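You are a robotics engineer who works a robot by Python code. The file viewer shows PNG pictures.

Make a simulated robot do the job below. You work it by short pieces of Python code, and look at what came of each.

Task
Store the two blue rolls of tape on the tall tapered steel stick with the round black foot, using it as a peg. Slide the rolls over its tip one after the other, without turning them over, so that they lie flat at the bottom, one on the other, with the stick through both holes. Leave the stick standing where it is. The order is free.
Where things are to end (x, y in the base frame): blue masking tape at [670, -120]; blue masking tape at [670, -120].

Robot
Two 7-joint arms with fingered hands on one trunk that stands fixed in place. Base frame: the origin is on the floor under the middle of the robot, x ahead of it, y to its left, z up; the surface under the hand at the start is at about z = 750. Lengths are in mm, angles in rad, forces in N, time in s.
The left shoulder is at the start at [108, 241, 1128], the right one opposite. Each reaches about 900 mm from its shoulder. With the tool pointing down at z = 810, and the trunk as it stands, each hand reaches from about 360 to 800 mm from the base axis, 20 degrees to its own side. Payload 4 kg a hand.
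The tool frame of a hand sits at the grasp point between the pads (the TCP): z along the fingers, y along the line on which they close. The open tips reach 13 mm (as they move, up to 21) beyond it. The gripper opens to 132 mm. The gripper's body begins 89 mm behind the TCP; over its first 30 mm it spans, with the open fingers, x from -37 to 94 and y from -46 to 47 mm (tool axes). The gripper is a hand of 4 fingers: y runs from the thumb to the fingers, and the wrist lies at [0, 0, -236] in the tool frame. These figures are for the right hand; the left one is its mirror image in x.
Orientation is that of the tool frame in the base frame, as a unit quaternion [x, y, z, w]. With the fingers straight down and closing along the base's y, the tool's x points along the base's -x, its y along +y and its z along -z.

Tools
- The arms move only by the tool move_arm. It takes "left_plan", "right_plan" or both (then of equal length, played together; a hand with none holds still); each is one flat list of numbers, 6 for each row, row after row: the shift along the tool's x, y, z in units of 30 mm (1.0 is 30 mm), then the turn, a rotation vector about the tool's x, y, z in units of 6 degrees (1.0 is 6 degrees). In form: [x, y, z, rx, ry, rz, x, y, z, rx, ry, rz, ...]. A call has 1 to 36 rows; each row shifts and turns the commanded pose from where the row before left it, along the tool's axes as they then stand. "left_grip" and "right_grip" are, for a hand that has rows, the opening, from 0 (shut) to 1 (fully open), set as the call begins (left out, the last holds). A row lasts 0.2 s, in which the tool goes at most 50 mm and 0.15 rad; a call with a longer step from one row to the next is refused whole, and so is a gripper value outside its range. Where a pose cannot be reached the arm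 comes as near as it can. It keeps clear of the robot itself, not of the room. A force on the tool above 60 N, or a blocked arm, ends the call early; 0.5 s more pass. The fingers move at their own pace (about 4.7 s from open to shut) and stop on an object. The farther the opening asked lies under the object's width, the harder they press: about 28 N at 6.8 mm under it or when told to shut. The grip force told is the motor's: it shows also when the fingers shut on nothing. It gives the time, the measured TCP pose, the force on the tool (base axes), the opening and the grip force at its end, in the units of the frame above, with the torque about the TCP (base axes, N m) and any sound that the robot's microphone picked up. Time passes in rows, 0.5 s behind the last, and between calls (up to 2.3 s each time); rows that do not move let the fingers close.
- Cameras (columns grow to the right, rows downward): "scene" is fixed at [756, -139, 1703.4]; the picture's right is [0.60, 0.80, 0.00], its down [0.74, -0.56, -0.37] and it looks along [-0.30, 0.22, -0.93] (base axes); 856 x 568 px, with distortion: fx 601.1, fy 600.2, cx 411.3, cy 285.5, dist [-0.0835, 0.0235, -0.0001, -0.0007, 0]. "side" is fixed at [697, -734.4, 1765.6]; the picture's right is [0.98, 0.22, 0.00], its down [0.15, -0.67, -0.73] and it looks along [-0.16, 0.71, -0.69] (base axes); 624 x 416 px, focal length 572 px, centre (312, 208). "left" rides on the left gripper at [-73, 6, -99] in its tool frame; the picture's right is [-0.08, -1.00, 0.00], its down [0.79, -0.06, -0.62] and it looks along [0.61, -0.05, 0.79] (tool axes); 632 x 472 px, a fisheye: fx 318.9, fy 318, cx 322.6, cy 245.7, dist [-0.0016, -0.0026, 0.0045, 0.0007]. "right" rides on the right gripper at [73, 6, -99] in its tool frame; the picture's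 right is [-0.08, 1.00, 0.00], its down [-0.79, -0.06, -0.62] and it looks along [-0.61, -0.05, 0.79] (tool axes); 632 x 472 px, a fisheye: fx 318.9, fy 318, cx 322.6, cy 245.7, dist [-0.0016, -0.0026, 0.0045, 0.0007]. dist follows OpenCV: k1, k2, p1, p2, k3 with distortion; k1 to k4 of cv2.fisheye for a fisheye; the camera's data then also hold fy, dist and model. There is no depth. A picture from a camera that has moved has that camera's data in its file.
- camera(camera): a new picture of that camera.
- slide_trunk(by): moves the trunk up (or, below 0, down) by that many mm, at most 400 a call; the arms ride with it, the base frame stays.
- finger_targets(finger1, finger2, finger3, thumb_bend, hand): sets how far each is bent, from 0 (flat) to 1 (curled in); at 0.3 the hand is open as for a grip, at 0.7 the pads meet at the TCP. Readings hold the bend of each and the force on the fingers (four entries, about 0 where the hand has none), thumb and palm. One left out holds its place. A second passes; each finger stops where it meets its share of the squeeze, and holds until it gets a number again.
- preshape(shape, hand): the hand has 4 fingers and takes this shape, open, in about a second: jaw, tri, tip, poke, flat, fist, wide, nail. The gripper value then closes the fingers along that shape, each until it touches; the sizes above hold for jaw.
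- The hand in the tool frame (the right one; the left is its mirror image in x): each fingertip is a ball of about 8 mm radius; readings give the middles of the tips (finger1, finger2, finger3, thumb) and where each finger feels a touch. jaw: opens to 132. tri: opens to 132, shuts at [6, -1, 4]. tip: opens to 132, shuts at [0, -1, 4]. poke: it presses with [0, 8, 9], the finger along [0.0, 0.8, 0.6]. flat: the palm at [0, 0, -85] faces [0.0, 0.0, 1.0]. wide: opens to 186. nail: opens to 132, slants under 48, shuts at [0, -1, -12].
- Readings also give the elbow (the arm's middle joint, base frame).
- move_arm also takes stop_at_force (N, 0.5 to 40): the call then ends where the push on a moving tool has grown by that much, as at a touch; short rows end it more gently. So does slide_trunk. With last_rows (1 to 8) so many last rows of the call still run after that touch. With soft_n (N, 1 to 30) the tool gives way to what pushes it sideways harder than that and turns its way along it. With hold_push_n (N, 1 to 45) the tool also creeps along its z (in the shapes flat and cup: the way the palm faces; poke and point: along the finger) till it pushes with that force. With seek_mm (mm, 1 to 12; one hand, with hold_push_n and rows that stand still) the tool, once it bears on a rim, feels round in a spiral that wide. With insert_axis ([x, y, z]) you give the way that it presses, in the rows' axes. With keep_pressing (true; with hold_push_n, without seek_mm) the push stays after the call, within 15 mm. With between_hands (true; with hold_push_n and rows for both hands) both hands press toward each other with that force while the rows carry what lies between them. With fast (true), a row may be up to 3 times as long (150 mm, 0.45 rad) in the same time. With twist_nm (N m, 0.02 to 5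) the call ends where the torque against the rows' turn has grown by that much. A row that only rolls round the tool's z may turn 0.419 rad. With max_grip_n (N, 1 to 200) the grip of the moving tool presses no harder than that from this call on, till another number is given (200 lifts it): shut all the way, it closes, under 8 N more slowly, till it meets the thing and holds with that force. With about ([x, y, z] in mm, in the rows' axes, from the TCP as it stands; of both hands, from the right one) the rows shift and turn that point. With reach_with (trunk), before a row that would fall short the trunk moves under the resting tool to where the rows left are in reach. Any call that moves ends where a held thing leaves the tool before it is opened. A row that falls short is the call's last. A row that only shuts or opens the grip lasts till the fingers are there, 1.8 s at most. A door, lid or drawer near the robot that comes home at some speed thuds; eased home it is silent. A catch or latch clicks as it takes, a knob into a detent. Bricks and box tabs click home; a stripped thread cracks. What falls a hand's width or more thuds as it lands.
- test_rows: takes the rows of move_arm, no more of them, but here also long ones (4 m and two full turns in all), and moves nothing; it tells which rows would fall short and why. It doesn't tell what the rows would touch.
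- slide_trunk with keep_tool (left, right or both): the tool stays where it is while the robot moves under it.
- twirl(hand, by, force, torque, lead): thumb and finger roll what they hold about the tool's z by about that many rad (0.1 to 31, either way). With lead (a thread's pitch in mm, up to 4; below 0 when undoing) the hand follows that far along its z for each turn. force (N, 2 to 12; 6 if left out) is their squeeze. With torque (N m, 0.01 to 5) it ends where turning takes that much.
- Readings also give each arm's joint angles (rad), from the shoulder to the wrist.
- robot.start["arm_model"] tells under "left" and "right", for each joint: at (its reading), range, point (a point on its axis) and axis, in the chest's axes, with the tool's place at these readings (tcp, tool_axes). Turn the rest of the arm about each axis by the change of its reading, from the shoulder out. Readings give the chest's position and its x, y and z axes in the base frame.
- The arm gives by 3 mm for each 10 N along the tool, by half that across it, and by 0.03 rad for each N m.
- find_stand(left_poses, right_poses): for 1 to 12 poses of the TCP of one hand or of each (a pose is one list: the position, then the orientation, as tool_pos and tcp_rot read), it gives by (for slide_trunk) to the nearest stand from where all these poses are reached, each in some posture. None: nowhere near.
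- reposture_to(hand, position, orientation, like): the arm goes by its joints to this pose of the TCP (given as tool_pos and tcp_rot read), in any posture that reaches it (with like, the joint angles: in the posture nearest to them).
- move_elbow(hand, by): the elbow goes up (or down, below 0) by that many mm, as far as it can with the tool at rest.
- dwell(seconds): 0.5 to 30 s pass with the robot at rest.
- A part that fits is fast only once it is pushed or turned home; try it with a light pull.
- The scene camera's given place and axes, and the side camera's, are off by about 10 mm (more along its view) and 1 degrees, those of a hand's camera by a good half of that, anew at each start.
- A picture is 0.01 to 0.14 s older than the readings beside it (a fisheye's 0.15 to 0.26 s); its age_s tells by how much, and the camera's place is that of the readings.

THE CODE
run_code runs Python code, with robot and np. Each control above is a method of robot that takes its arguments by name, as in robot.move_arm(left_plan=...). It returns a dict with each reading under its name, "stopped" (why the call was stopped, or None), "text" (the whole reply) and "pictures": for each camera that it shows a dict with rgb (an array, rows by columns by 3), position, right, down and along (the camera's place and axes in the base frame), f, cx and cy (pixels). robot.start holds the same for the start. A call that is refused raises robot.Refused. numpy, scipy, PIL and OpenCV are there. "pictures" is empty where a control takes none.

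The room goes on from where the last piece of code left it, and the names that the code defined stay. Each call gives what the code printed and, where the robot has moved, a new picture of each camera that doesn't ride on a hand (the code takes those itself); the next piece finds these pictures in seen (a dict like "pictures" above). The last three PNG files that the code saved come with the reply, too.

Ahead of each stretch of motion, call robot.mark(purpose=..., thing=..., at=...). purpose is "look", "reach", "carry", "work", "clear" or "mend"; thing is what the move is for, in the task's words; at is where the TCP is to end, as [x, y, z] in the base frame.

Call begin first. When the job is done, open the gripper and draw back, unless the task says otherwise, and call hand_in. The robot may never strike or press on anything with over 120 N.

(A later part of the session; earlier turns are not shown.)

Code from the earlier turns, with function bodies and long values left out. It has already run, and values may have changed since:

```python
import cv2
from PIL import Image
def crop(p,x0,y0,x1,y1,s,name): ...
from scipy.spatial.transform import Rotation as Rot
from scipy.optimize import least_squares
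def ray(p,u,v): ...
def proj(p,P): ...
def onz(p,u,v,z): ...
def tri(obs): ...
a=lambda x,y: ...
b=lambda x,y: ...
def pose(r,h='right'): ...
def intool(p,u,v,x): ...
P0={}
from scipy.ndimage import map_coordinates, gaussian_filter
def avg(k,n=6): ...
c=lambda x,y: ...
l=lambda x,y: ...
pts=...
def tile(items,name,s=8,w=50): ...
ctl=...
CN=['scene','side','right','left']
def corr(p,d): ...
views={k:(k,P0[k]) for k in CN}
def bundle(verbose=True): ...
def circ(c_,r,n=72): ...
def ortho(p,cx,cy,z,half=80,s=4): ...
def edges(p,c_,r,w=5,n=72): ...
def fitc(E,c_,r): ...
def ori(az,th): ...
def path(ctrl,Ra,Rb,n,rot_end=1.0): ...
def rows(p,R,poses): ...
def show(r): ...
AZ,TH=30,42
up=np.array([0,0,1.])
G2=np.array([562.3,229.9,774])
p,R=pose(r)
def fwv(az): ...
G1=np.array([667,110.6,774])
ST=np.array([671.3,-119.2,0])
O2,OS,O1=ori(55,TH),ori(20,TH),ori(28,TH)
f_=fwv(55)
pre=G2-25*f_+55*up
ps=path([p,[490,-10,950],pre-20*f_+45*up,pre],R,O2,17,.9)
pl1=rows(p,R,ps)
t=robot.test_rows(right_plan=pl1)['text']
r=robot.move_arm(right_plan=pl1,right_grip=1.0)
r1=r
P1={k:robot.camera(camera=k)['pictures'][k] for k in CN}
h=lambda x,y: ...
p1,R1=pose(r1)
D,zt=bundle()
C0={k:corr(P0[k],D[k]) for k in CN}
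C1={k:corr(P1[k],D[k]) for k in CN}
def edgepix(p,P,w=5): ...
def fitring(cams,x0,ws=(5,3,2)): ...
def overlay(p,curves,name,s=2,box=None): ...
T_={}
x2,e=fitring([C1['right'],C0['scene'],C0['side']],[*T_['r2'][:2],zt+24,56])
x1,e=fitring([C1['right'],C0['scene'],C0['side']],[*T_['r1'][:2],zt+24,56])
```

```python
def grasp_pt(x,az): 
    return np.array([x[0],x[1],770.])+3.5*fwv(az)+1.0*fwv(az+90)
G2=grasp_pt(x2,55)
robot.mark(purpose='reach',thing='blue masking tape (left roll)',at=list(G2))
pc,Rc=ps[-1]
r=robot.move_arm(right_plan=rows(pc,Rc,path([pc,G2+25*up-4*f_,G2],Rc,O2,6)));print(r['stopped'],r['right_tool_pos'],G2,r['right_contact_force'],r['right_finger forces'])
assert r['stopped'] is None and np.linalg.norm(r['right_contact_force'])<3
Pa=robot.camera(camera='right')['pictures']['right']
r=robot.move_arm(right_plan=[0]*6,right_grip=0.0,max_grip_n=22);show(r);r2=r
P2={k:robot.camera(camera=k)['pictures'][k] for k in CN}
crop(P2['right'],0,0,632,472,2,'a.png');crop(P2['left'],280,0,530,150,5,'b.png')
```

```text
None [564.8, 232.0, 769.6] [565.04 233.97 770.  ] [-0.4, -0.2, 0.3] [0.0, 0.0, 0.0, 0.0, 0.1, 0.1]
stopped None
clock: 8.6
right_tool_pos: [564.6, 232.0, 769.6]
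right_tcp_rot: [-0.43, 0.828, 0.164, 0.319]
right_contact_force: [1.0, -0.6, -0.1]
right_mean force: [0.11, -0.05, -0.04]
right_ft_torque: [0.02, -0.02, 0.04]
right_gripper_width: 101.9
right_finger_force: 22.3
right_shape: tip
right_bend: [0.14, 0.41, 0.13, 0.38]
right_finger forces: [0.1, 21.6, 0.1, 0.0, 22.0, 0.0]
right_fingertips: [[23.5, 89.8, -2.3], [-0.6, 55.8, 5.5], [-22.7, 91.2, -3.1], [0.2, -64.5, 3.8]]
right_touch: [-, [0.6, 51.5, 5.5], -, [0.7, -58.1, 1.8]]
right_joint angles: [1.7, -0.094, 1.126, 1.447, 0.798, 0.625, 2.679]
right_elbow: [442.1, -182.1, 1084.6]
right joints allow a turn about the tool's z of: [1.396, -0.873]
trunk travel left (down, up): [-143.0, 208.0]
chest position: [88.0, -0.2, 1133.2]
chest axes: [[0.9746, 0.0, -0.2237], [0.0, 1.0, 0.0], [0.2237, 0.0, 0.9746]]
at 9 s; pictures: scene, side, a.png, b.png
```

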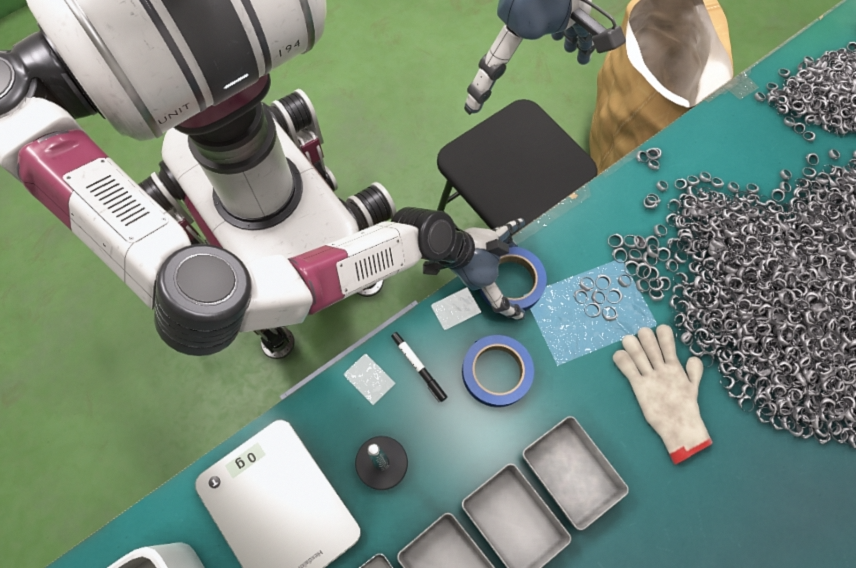

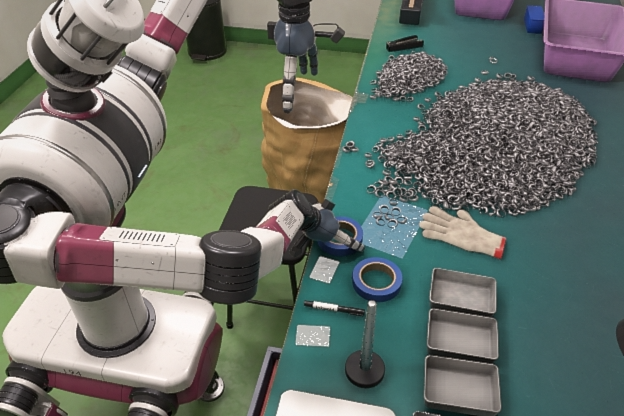

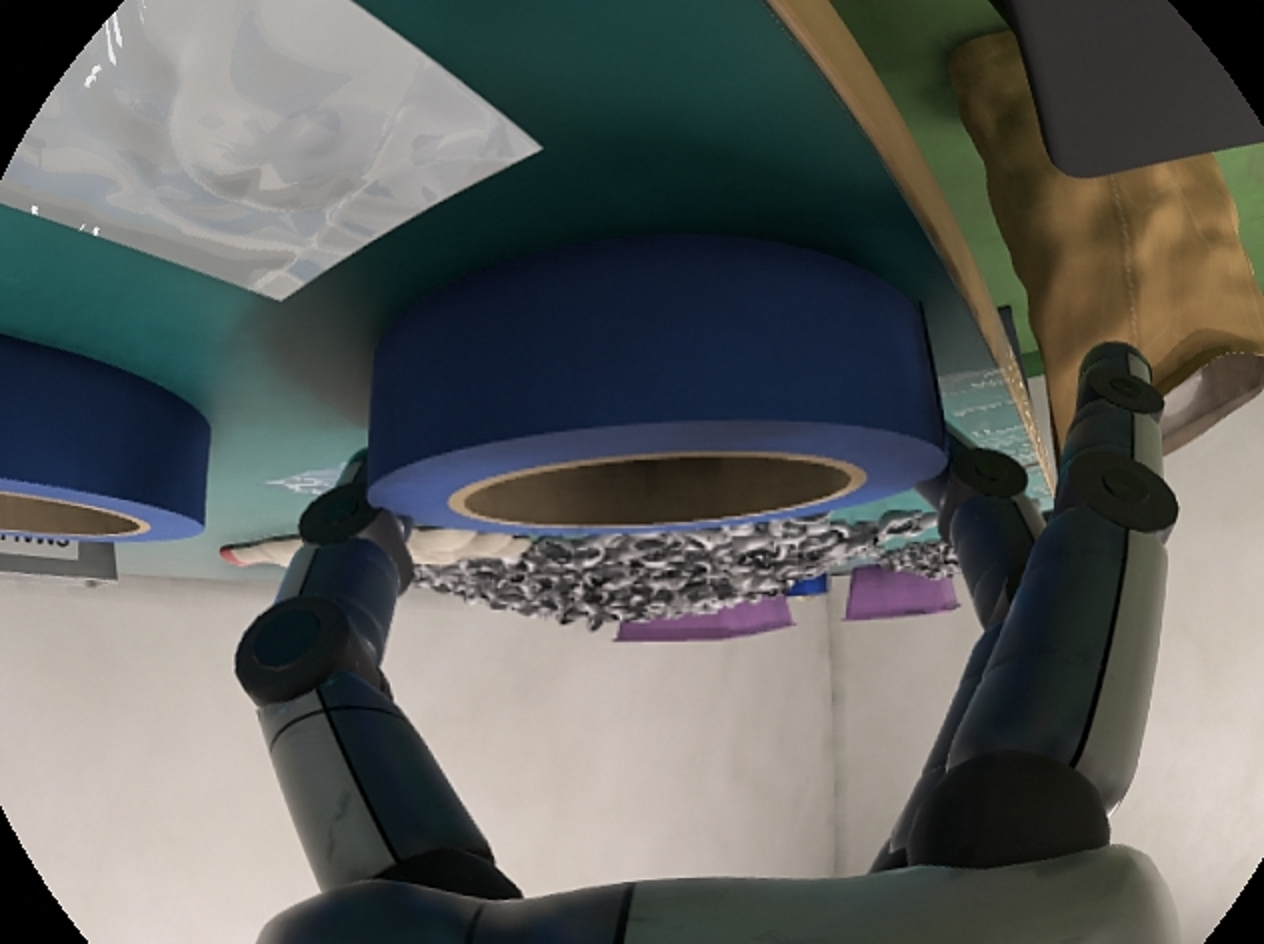

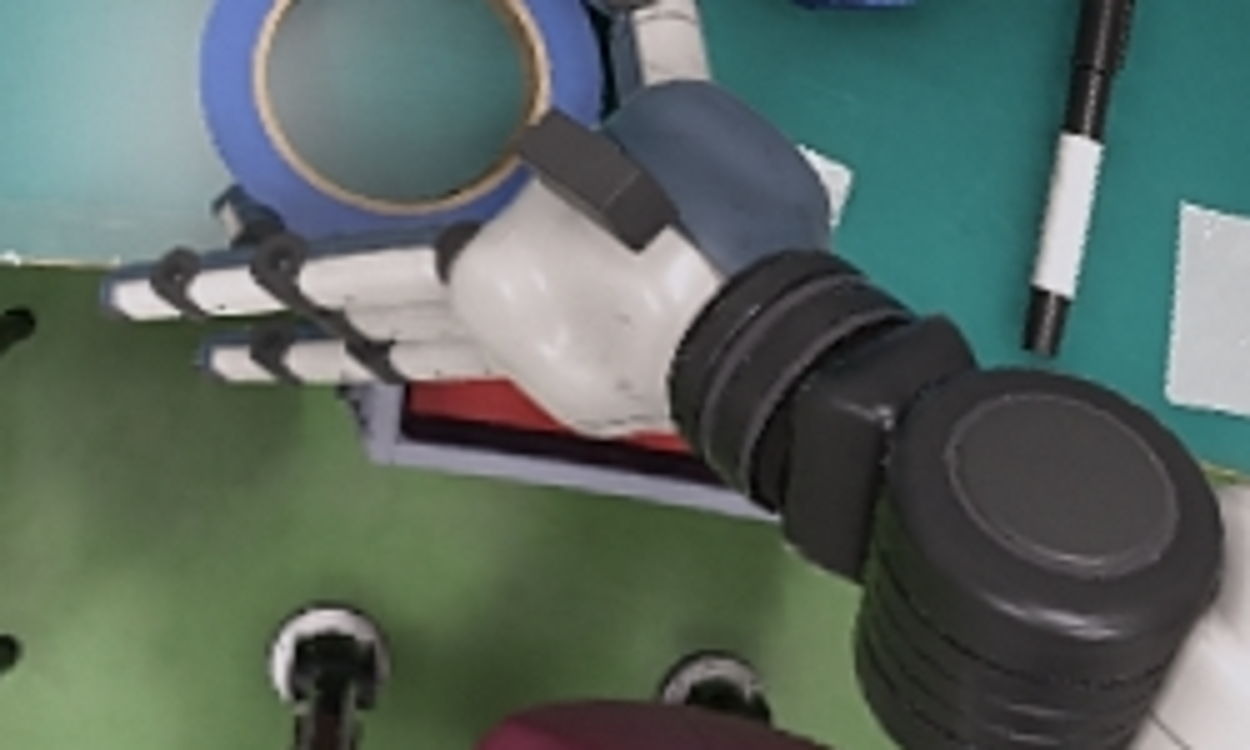

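```python
def ring3(x,r,dz=0,n=72):
    Q=Rot.from_rotvec([x[3],x[4],0]);return x[:3]+Q.apply(circ([0,0,dz],r,n))
def fitroll(p,x0,ws=(8,5,3,2)):
    x=np.array(x0,float);rs=[(56.1,0),(41.2,0),(56.1,-24.2)]
    for w in ws:
        E=[]
        for rr,dz in rs:
            P=ring3(x,rr,dz);e,n_,g=edgepix(p,P,w if rr>50 else min(w,2))
            m=g>.25
            if dz<0: m&=((p['position']-P)[:,:2]*(P-x[:3])[:,:2]).sum(1)>0
            if rr<50 and w>3: m&=False
            E.append((e,n_,m))
        s=least_squares(lambda x:np.concatenate([((proj(p,ring3(x,rr,dz))-e)*n_).sum(1)[m] for (rr,dz),(e,n_,m) in zip(rs,E)]),x,loss='cauchy',f_scale=.5,x_scale=[1,1,1,.02,.02]);x=s.x
    return x,np.median(abs(s.fun))
def rollcurves(x): return [ring3(x,56.1),ring3(x,41.2),ring3(x,56.1,-24.2)]
xg,e=fitroll(corr(P2['right'],D['right']),[*x2[:3],0,0]);print(xg[:3],np.degrees(xg[3:]),e)
p2,R2=pose(r2);off=R2.inv().apply(xg[:3]-p2);print('in tool',off)
ST=np.array([673.6,-120.3,0])
robot.mark(purpose='carry',thing='blue masking tape (left roll)',at=[673,-119,782])
r=robot.move_arm(right_plan=rows(p2,R2,path([p2,p2+30*up],R2,R2,4)));show(r);r3=r
P3=robot.camera(camera='right')['pictures']['right'];c3=corr(P3,D['right'])
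p3,R3=pose(r3)
xg3,e=fitroll(c3,[*(p3+R3.apply(off)),0,0]);print(xg3[:3],np.degrees(xg3[3:]),e,R3.inv().apply(xg3[:3]-p3))
overlay(c3,rollcurves(xg3),'a.png')
```

```text
[562.19 229.59 776.72] [-0.61  0.29] 0.49506653153777225
in tool [-2.27  0.56 -7.54]
stopped None
clock: 9.9
right_tool_pos: [564.6, 233.8, 799.6]
right_tcp_rot: [-0.431, 0.828, 0.164, 0.319]
right_contact_force: [-0.5, -0.7, -0.5]
right_ft_torque: [-0.02, -0.01, -0.02]
right_gripper_width: 104.7
right_finger_force: 22.0
right_shape: tip
right_bend: [0.26, 0.41, 0.25, 0.37]
right_finger forces: [0.1, 21.9, 0.0, 0.0, 22.0, 0.1]
right_fingertips: [[23.4, 78.4, 3.9], [-0.6, 55.8, 5.5], [-23.4, 79.5, 2.9], [0.2, -64.5, 3.8]]
right_touch: [-, [1.5, 52.5, 5.0], -, [1.0, -58.3, 2.1]]
right_joint angles: [1.759, -0.08, 1.152, 1.496, 0.857, 0.651, 2.66]
right_elbow: [446.1, -186.2, 1101.1]
right joints allow a turn about the tool's z of: [1.396, -1.047]
trunk travel left (down, up): [-143.0, 208.0]
chest position: [88.1, -0.2, 1133.2]
chest axes: [[0.9746, 0.0, -0.2238], [0.0, 1.0, 0.0], [0.2238, 0.0, 0.9746]]
[560.93 228.45 806.89] [-0.48 -0.35] 0.5053616777096361 [-0.07 -0.09 -9.76]
at 10 s; pictures: scene, side, a.png
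```

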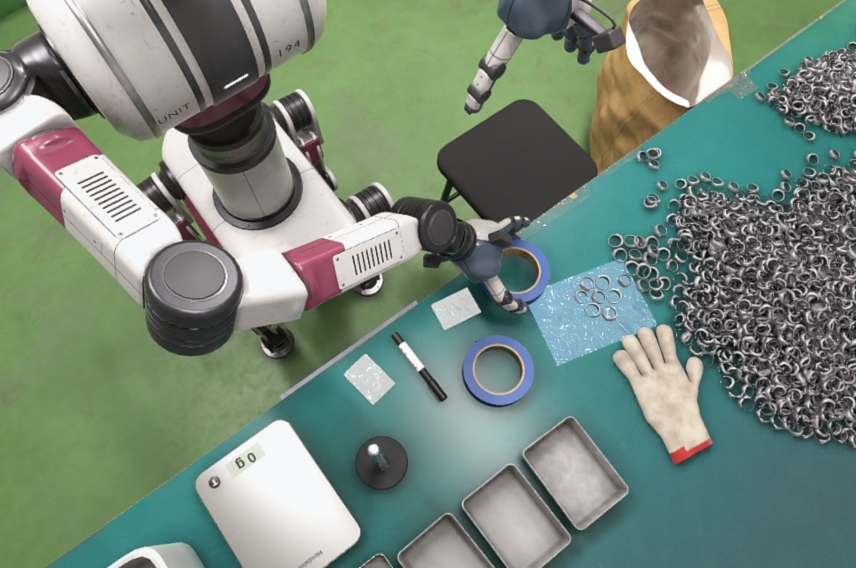

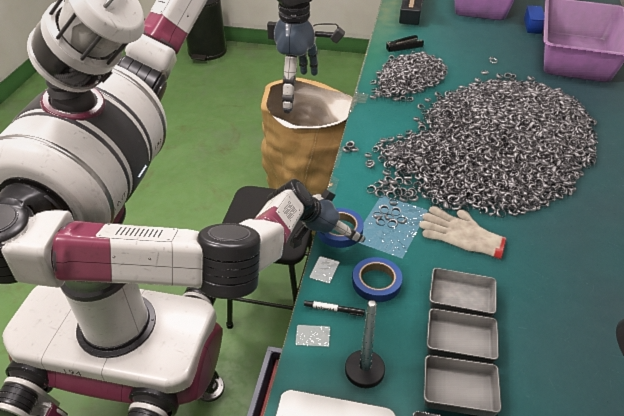

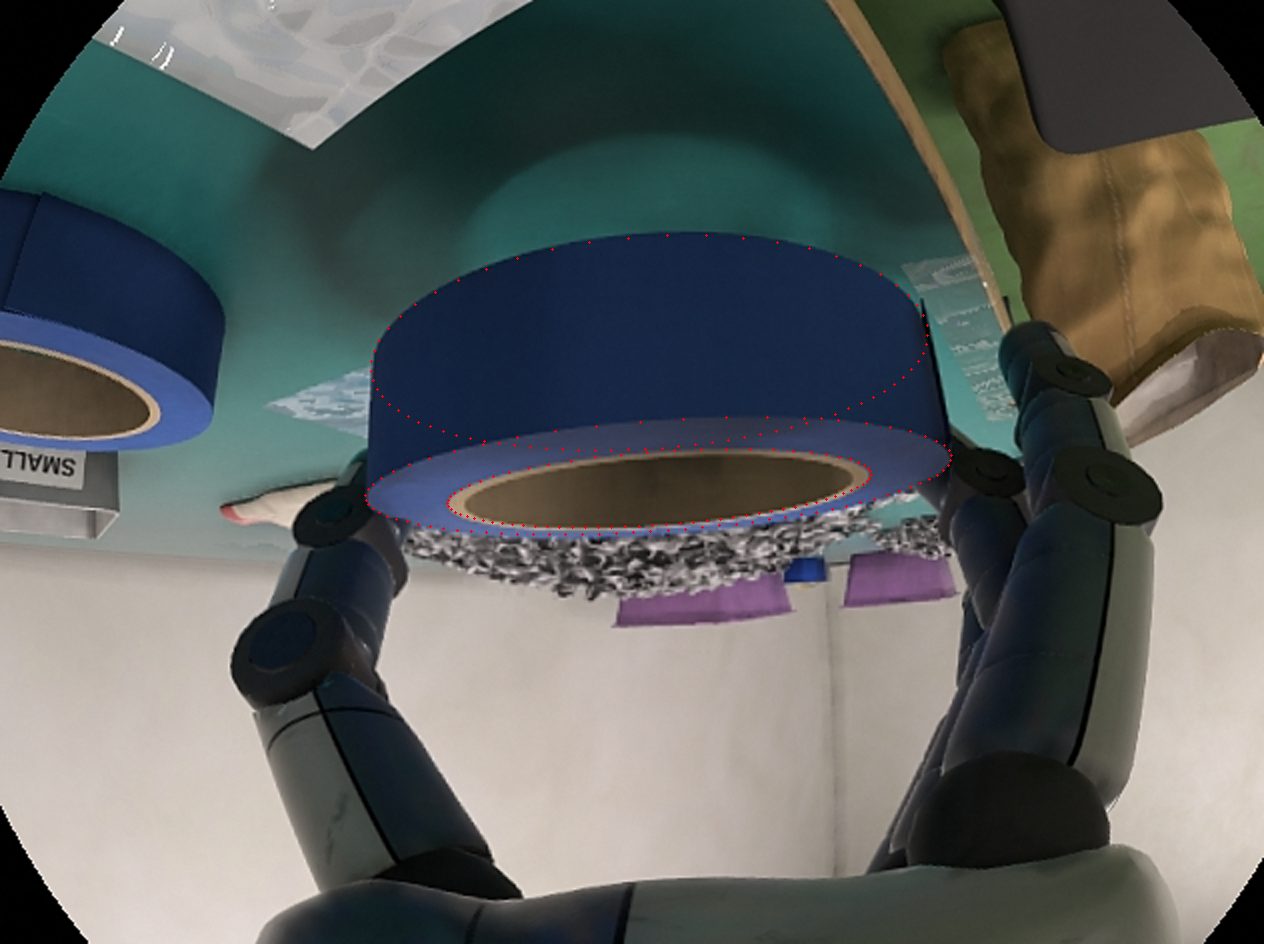

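```python
rr=robot.camera(camera='right');print({k:v for k,v in rr.items() if k!='pictures'})
c3=corr(rr['pictures']['right'],D['right'])
xg3,e=fitroll(c3,xg3);print(xg3[:3],np.degrees(xg3[3:]),e,R3.inv().apply(xg3[:3]-p3))
overlay(c3,rollcurves(xg3),'a.png')
print(robot.test_rows(right_plan=[0]*6)['text'])
crop(robot.camera(camera='left')['pictures']['left'],280,0,530,150,5,'b.png')
```

```text
{'stopped': None, 'text': 'taken', 'taken': ''}
[560.89 228.41 806.93] [-0.47 -0.39] 0.5380084617028225 [-0.05 -0.09 -9.83]
every row is in reach
right fingertips at the last pose, as now bent (base frame): [[492.0, 265.0, 782.0], [521.0, 268.0, 795.0], [511.0, 294.0, 812.0], [618.0, 199.0, 796.0]]
at 10 s; pictures: scene, side, a.png, b.png
```

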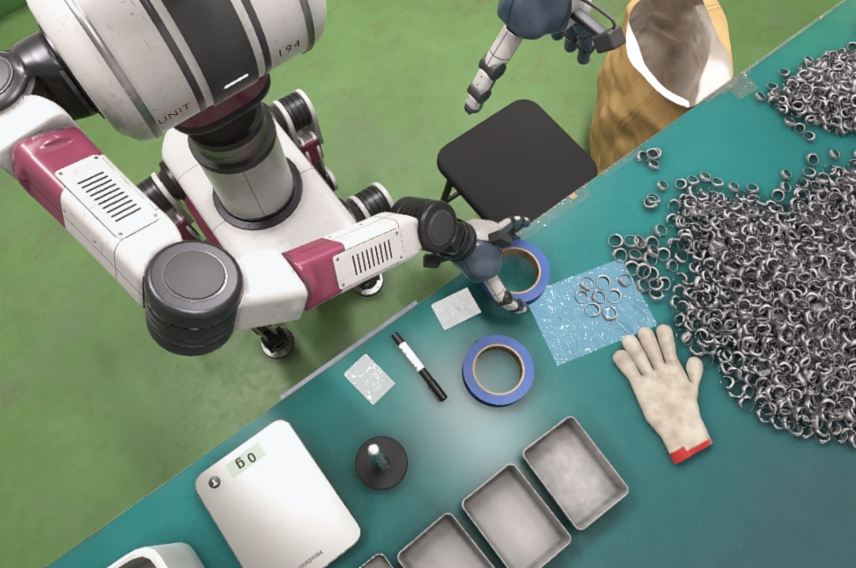

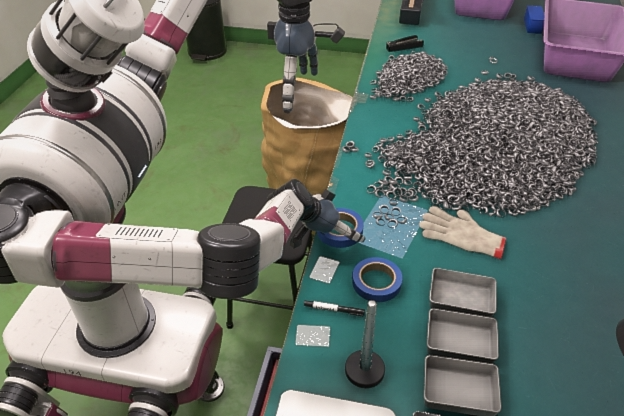

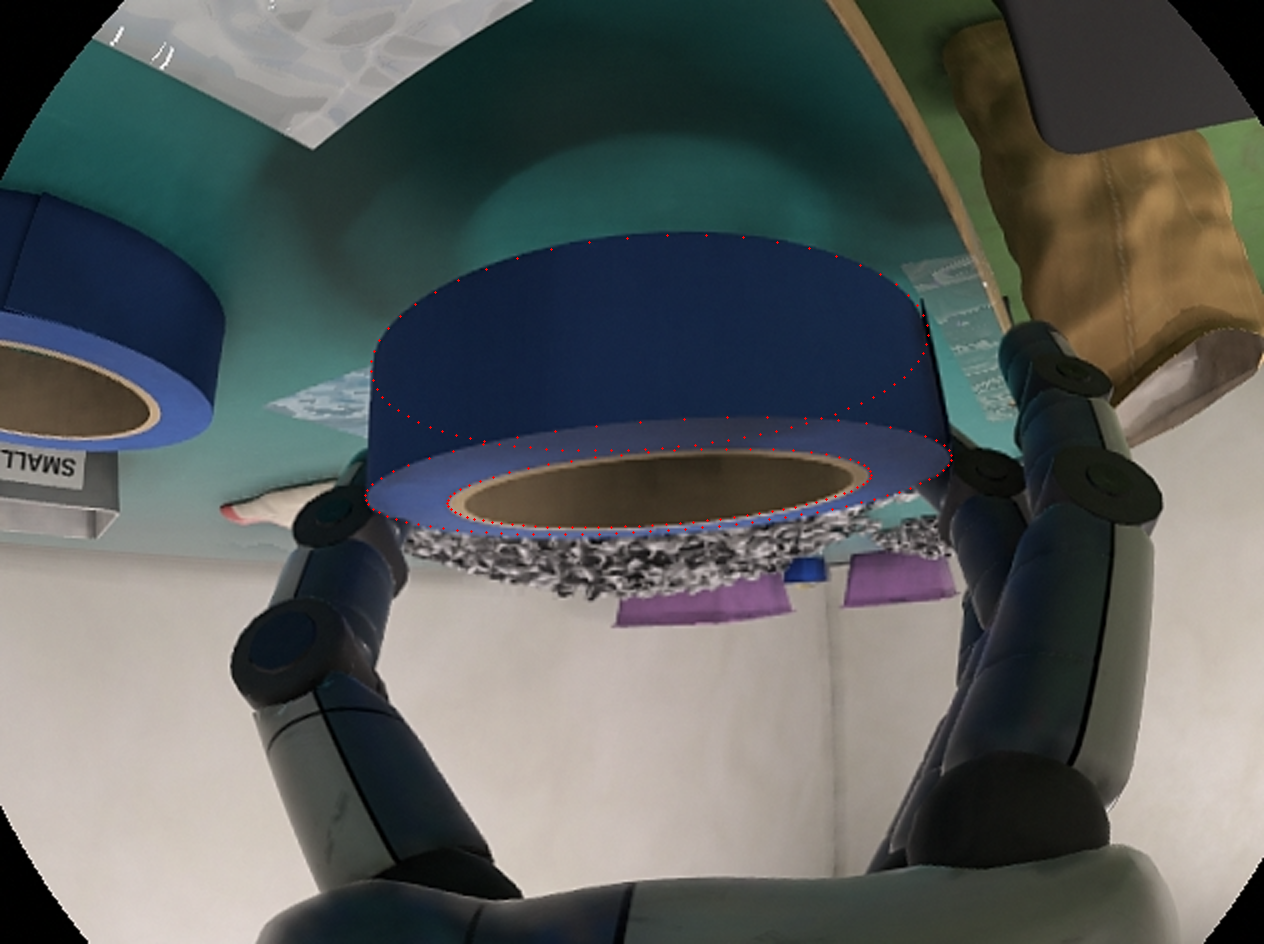

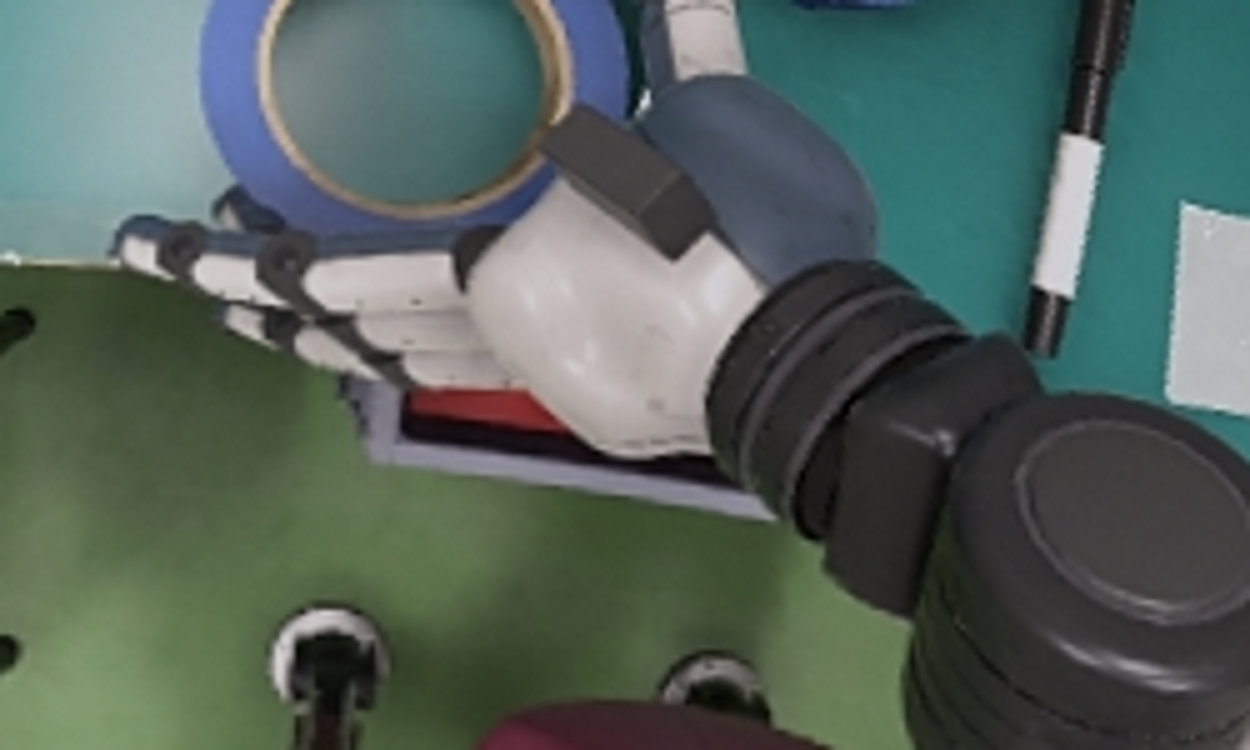

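```python
off=R3.inv().apply(xg3[:3]-p3)
top=ST-OS.apply(off);top[2]=1008
ps=path([p3,p3+[10,-20,110],[625,90,1025],top+[-8,40,28],top],R3,OS,18,.9)
print(np.array([q[0] for q in ps]))
pl_=rows(p3,R3,ps);t=robot.test_rows(right_plan=pl_)['text'];print(t);assert 'every row is in reach' in t
r=robot.move_arm(right_plan=pl_);show(r);r4=r;p4,R4=pose(r4)
P4={k:robot.camera(camera=k)['pictures'][k] for k in CN};c4=corr(P4['right'],D['right'])
xg4,e=fitroll(c4,[*(p4+R4.apply(off)),0,0]);print(xg4[:3],np.degrees(xg4[3:]),e,R4.inv().apply(xg4[:3]-p4))
overlay(c4,rollcurves(xg4)+[np.array([ST+z*up for z in range(760,970,4)]),circ(ST+968*up,6,16)],'a.png')
```

```text
[[ 565.49  232.    808.84]
 [ 567.07  228.66  823.25]
 [ 569.59  223.16  842.36]
 [ 573.32  214.65  865.35]
 [ 578.58  202.17  891.01]
 [ 585.56  184.92  917.7 ]
 [ 594.27  162.53  943.54]
 [ 604.4   135.38  966.81]
 [ 615.37  104.57  986.41]
 [ 626.51   71.6  1001.98]
 [ 637.28   37.97 1013.63]
 [ 647.32    5.03 1021.4 ]
 [ 656.34  -25.98 1025.43]
 [ 664.09  -53.93 1025.93]
 [ 670.35  -77.78 1023.37]
 [ 675.    -96.66 1018.55]
 [ 678.05 -110.03 1012.83]
 [ 679.72 -117.98 1008.  ]]
every row is in reach
right fingertips at the last pose, as now bent (base frame): [[640.0, -51.0, 990.0], [665.0, -65.0, 1003.0], [671.0, -38.0, 1020.0], [705.0, -178.0, 1004.0]]
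stopped None
clock: 13.9
right_tool_pos: [679.5, -119.1, 1007.4]
right_tcp_rot: [-0.162, 0.92, 0.064, 0.352]
right_contact_force: [0.1, -0.5, -1.2]
right_ft_torque: [0.03, 0.02, 0.0]
right_gripper_width: 104.7
right_finger_force: 21.7
right_shape: tip
right_bend: [0.26, 0.41, 0.27, 0.37]
right_finger forces: [0.0, 21.7, 0.0, 0.0, 21.9, 0.0]
right_fingertips: [[23.3, 78.6, 4.7], [-0.6, 55.8, 5.5], [-22.2, 77.2, 3.2], [0.2, -64.5, 3.8]]
right_touch: [-, [0.5, 52.3, 5.7], -, [1.6, -57.4, 1.6]]
right_joint angles: [2.199, 0.71, 1.225, 1.901, 1.222, 0.93, 2.595]
right_elbow: [371.2, -442.1, 1228.6]
right joints allow a turn about the tool's z of: [0.524, -6.283]
trunk travel left (down, up): [-143.0, 208.0]
chest position: [88.1, -0.1, 1133.1]
chest axes: [[0.9745, 0.0, -0.2242], [0.0, 1.0, -0.0001], [0.2242, 0.0001, 0.9745]]
[ 675.59 -122.13 1014.34] [-0.28 -0.17] 0.3784115824816775 [-1.13 -1.48 -8.32]
at 14 s; pictures: scene, side, a.png
```

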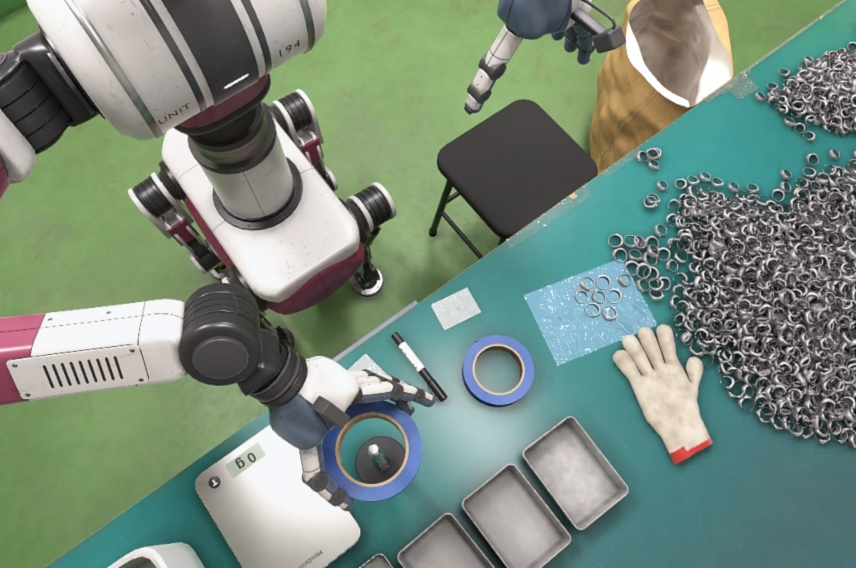

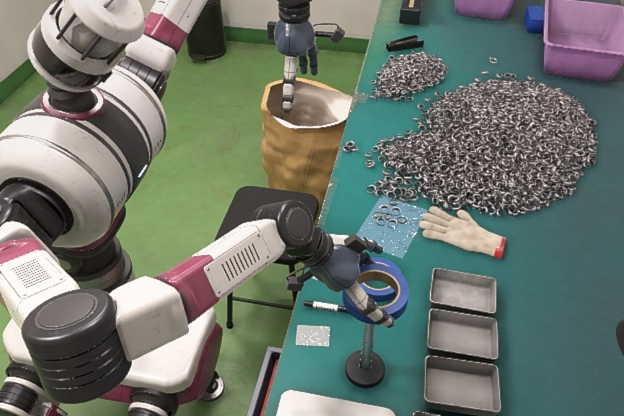

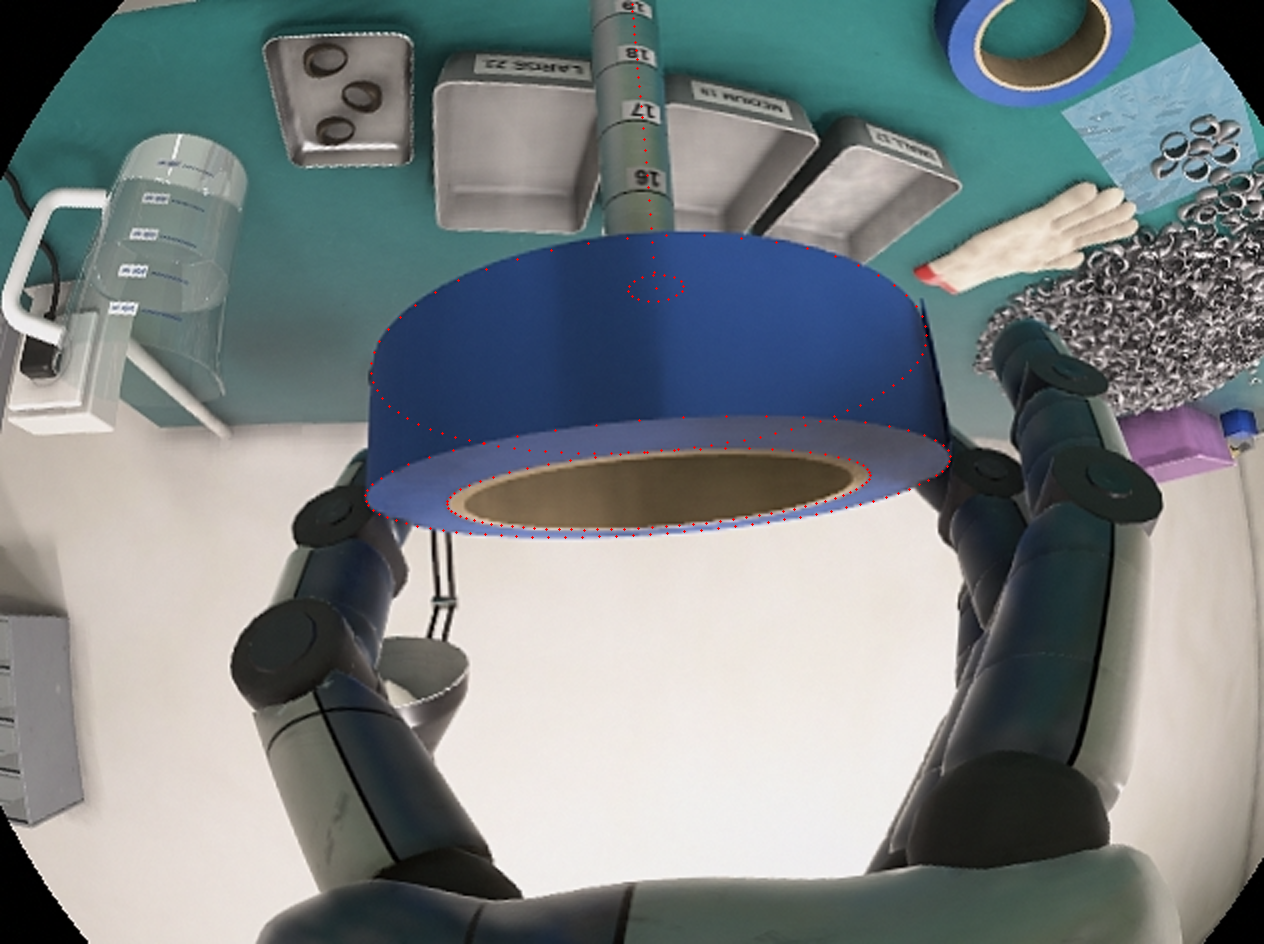

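```python
C4={k:corr(P4[k],D[k]) for k in CN}
print('held roll, scene+side',fitring([C4['scene'],C4['side']],[*xg4[:3],56]),fitring([C4['scene'],C4['side']],[*xg4[:3],37.7]))
print('held roll, scene',fitc(edges(C4['scene'],xg4[:3],56.1,4),xg4,56),fitc(edges(C4['scene'],xg4[:3],37,3),xg4,38))
for z in [758,760,762,764]:
    print(z,[fitc(edges(C0[k],ST+z*up,40,3),ST,40)[0] for k in ['scene']])
crop(P4['scene'],280,360,450,520,6,'a.png')
ims=[]
for k,box in [('side',(335,340,395,395)),('right',(298,193,358,248)),('left',(535,0,595,55))]:
    overlay(C0[k],[circ(ST+zt*up,40),circ(ST+(zt+12)*up,40)],'t.png',8,box);ims.append(np.array(Image.open('t.png')))
import os;os.remove('t.png')
Image.fromarray(np.hstack(ims)).save('b.png')
```

```text
held roll, scene+side (array([ 677.5 , -121.2 , 1013.65,   55.86]), np.float64(0.24727733033720034)) (array([ 677.32, -121.22, 1013.86,   37.89]), np.float64(0.17888298341530334))
held roll, scene (array([ 677.5 , -121.25,   55.74]), np.float64(0.394580539480323)) (array([ 675.63, -121.96,   39.13]), np.float64(0.17917002299791207))
758 [array([ 673.83, -120.74,   40.51])]
760 [array([ 674.01, -120.76,   40.43])]
762 [array([ 674.19, -120.78,   40.35])]
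764 [array([ 674.36, -120.79,   40.26])]
at 14 s; pictures: a.png, b.png
```

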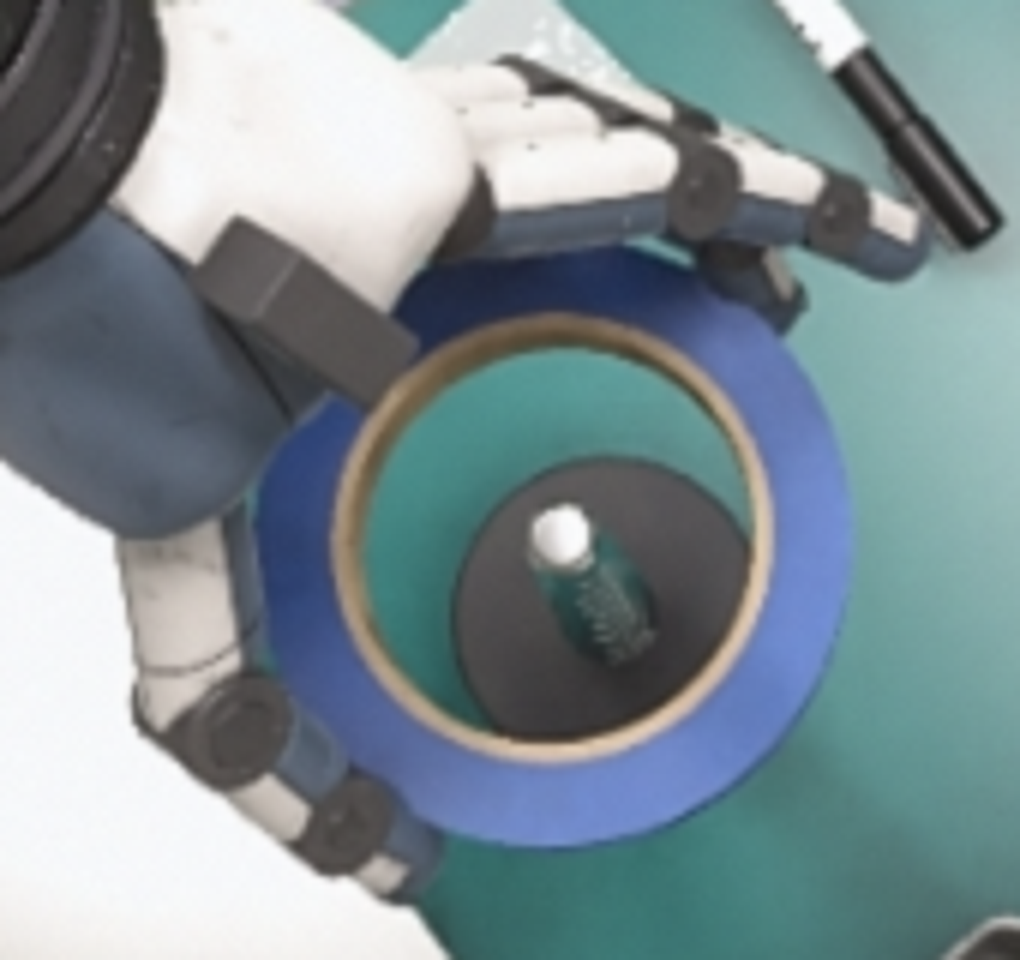

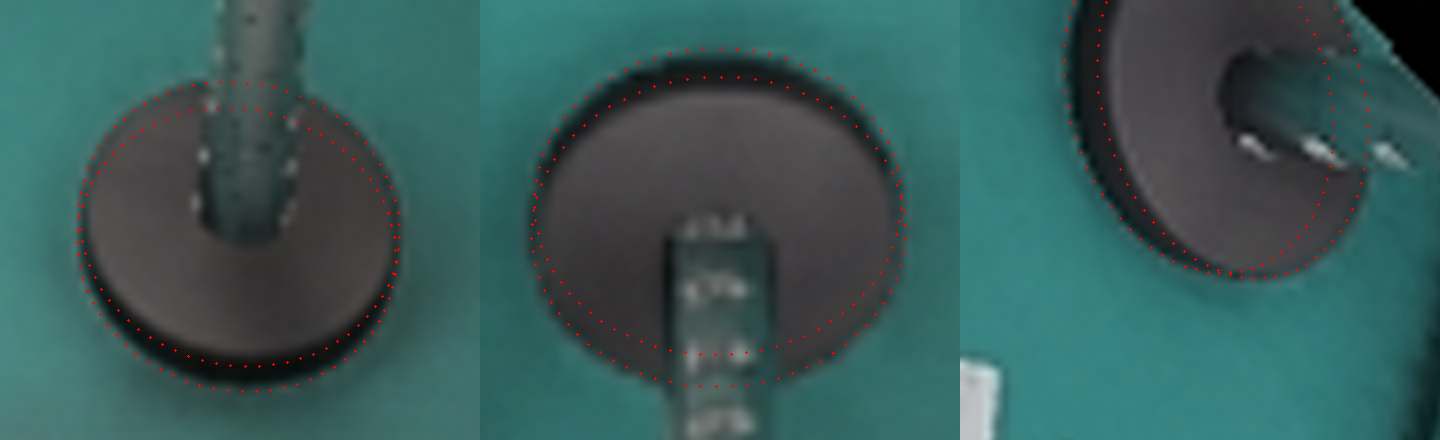

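```python
print('pen',[onz(C0['scene'],*a(u,v),758) for u,v in [(258,415),(455,678)]])
ST=np.array([674.1,-120.7,0])
low=p4+[-3.3,.5,0];low[2]=789
ps=path([p4,[low[0],low[1],970],[low[0],low[1],900],low],R4,OS,14)
pl_=rows(p4,R4,ps);t=robot.test_rows(right_plan=pl_)['text'];print(t);assert 'every row is in reach' in t
robot.mark(purpose='carry',thing='blue masking tape (left roll)',at=[low[0],low[1],780])
r=robot.move_arm(right_plan=pl_);show(r);r5=r;p5,R5=pose(r5)
P5={k:robot.camera(camera=k)['pictures'][k] for k in CN};C5={k:corr(P5[k],D[k]) for k in CN}
xg5,e=fitroll(C5['right'],[*(p5+R5.apply(off)),0,0]);print(xg5[:3],np.degrees(xg5[3:]),e,R5.inv().apply(xg5[:3]-p5))
print('held roll, scene+side',fitring([C5['scene'],C5['side']],[*xg5[:3],56]),fitring([C5['scene'],C5['side']],[*xg5[:3],37.7]))
overlay(C5['right'],rollcurves(xg5)+[circ(ST+zt*up,40),circ(ST+763*up,40)],'a.png')
crop(P5['scene'],300,385,440,515,7,'b.png')
```

```text
pen [array([520.21,  15.82, 758.  ]), array([653.56,  14.48, 758.  ])]
every row is in reach
right fingertips at the last pose, as now bent (base frame): [[637.0, -51.0, 770.0], [662.0, -65.0, 784.0], [669.0, -40.0, 801.0], [701.0, -178.0, 786.0]]
stopped None
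clock: 17.2
right_tool_pos: [678.4, -118.2, 789.0]
right_tcp_rot: [-0.163, 0.919, 0.061, 0.353]
right_contact_force: [-0.3, 0.6, -1.5]
right_ft_torque: [-0.02, 0.01, 0.01]
right_gripper_width: 104.7
right_finger_force: 22.5
right_shape: tip
right_bend: [0.26, 0.41, 0.27, 0.37]
right_finger forces: [0.0, 21.7, 0.1, 0.0, 22.0, 0.0]
right_fingertips: [[23.3, 78.6, 4.7], [-0.6, 55.8, 5.5], [-22.2, 77.2, 3.2], [0.2, -64.5, 3.8]]
right_touch: [-, [1.6, 52.1, 5.1], -, [1.0, -58.2, 1.8]]
right_joint angles: [1.625, 0.688, 1.309, 1.808, 0.621, 0.843, 2.779]
right_elbow: [384.9, -435.6, 1073.9]
right joints allow a turn about the tool's z of: [1.047, -4.712]
trunk travel left (down, up): [-143.0, 208.0]
chest position: [88.0, -0.2, 1133.1]
chest axes: [[0.9746, 0.0, -0.224], [0.0, 1.0, 0.0], [0.224, 0.0, 0.9746]]
[ 671.53 -121.31  796.2 ] [-0.71 -0.18] 0.568469054401399 [  0.77  -0.59 -10.38]
held roll, scene+side (array([ 674.55, -121.71,  794.46,   55.76]), np.float64(0.14688600462529444)) (array([ 672.48, -120.9 ,  794.92,   39.09]), np.float64(0.3049744110010655))
at 17 s; pictures: scene, side, a.png, b.png
```

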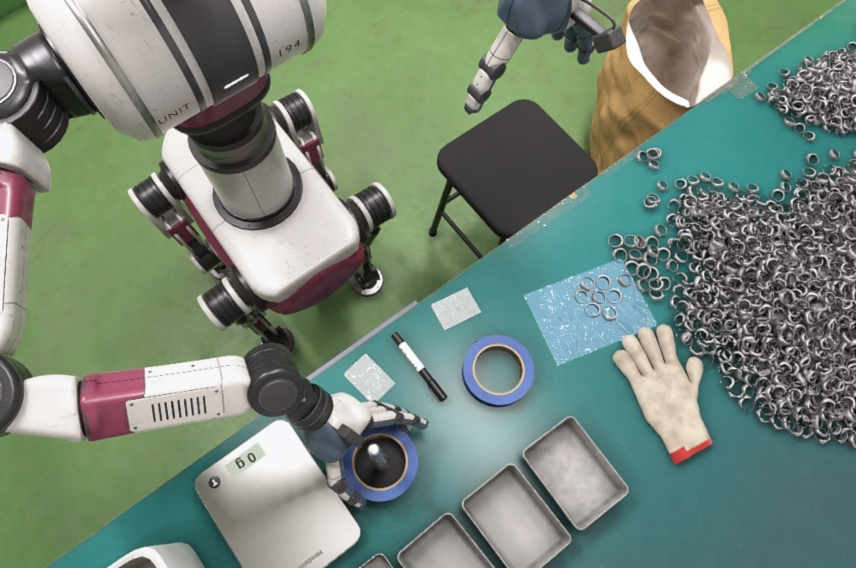

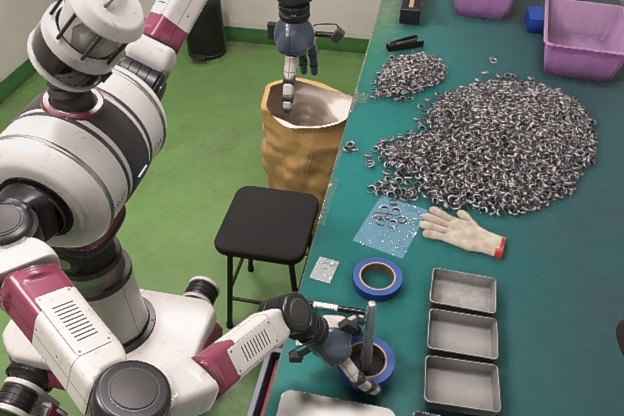

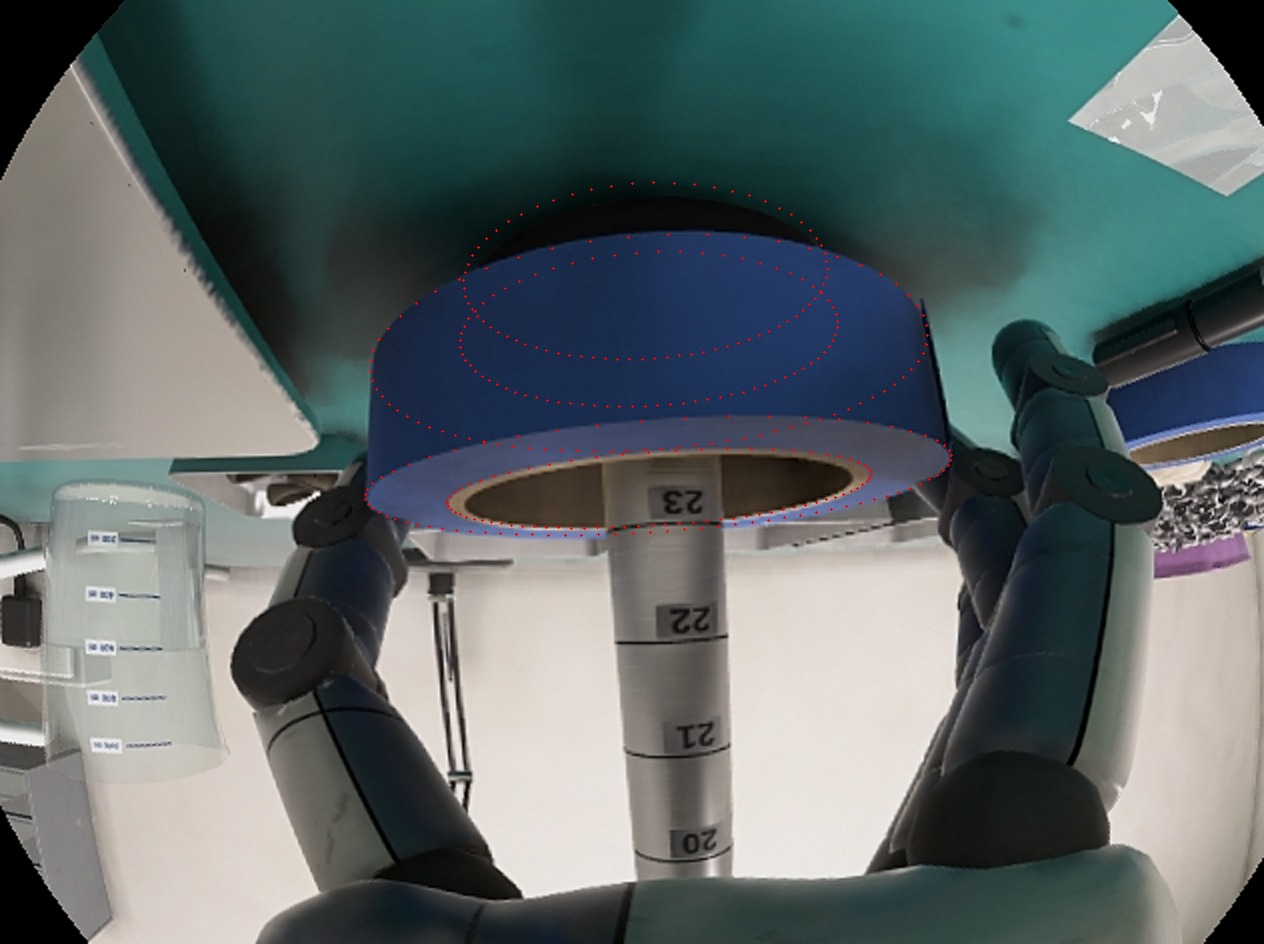

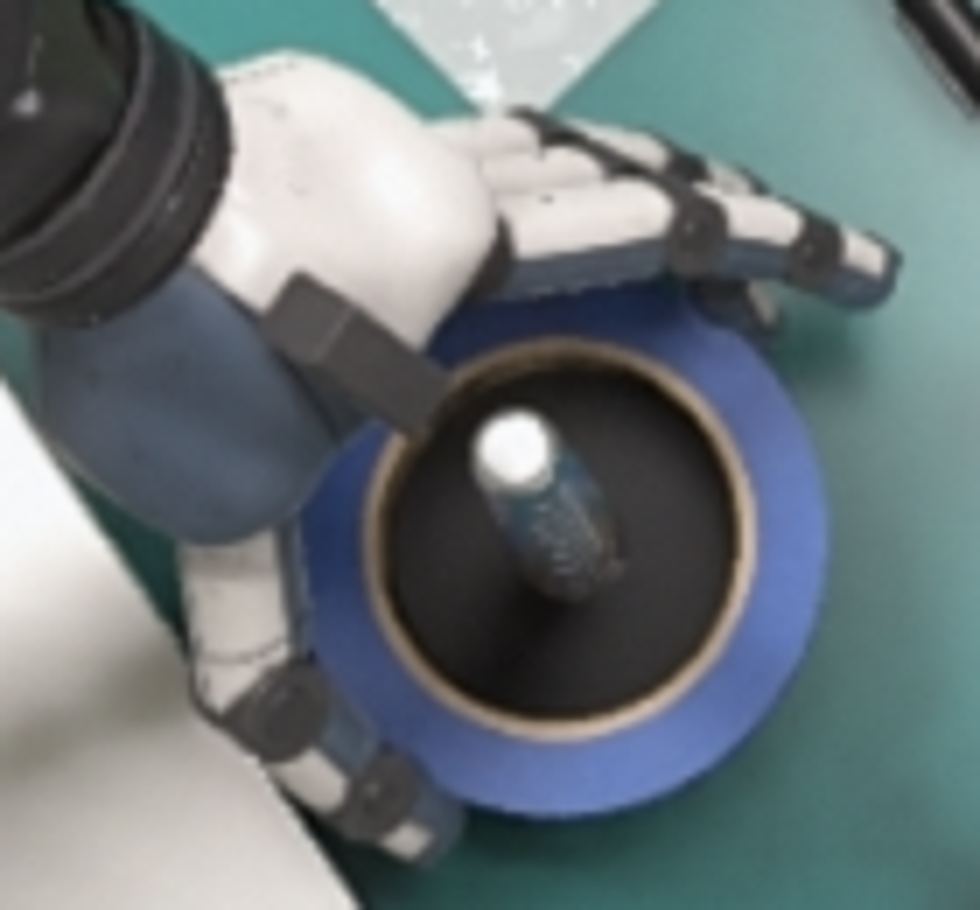

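```python
ps=[(p5+[-.4,1,-3],R5)]+[(p5+[-.4,1,-z],R5) for z in [5,6.5,8,9,10,11,12,13]]
r=robot.move_arm(right_plan=rows(p5,R5,ps),stop_at_force=2.5);show(r);r6=r;p6,R6=pose(r6)
P6={k:robot.camera(camera=k)['pictures'][k] for k in CN};C6={k:corr(P6[k],D[k]) for k in CN}
xg6,e=fitroll(C6['right'],[*(p6+R6.apply(off)),0,0]);print(xg6[:3],np.degrees(xg6[3:]),e,R6.inv().apply(xg6[:3]-p6))
print('held roll, scene+side',fitring([C6['scene'],C6['side']],[674,-121,xg6[2],56]))
overlay(C6['right'],rollcurves(xg6),'a.png')
```

```text
stopped stopped in row 4 (right hand): the force on the tool changed by as much as was asked; the commanded pose now lies on the row's line, as far along as the tool got
clock: 18.5
right_tool_pos: [677.7, -118.6, 785.5]
right_tcp_rot: [-0.161, 0.92, 0.061, 0.353]
right_contact_force: [-1.1, 0.3, 0.1]
right_ft_torque: [0.01, 0.01, 0.0]
right_gripper_width: 104.7
right_finger_force: 22.1
right_shape: tip
right_bend: [0.26, 0.41, 0.27, 0.37]
right_finger forces: [0.0, 22.0, 0.0, 0.0, 21.9, 0.1]
right_fingertips: [[23.3, 78.6, 4.7], [-0.6, 55.8, 5.5], [-22.2, 77.2, 3.2], [0.2, -64.5, 3.8]]
right_touch: [-, [1.0, 52.4, 4.9], -, [0.6, -58.0, 2.0]]
right_joint angles: [1.62, 0.682, 1.309, 1.799, 0.616, 0.84, 2.782]
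right_elbow: [387.7, -433.4, 1071.8]
right joints allow a turn about the tool's z of: [1.047, -4.712]
trunk travel left (down, up): [-143.0, 208.0]
chest position: [88.0, -0.2, 1133.1]
chest axes: [[0.9746, 0.0, -0.2241], [0.0, 1.0, 0.0], [0.2241, 0.0, 0.9746]]
stopped in row 4 (right hand): the force on the tool changed by as much as was asked; the commanded pose now lies on the row's line, as far along as the tool got
[ 671.12 -118.38  793.56] [-1.19  1.71] 0.5328978508225364 [ -0.85   2.43 -10.08]
held roll, scene+side (array([ 674.94, -120.09,  790.71,   55.78]), np.float64(0.11085654145286056))
at 19 s; pictures: scene, side, a.png
```

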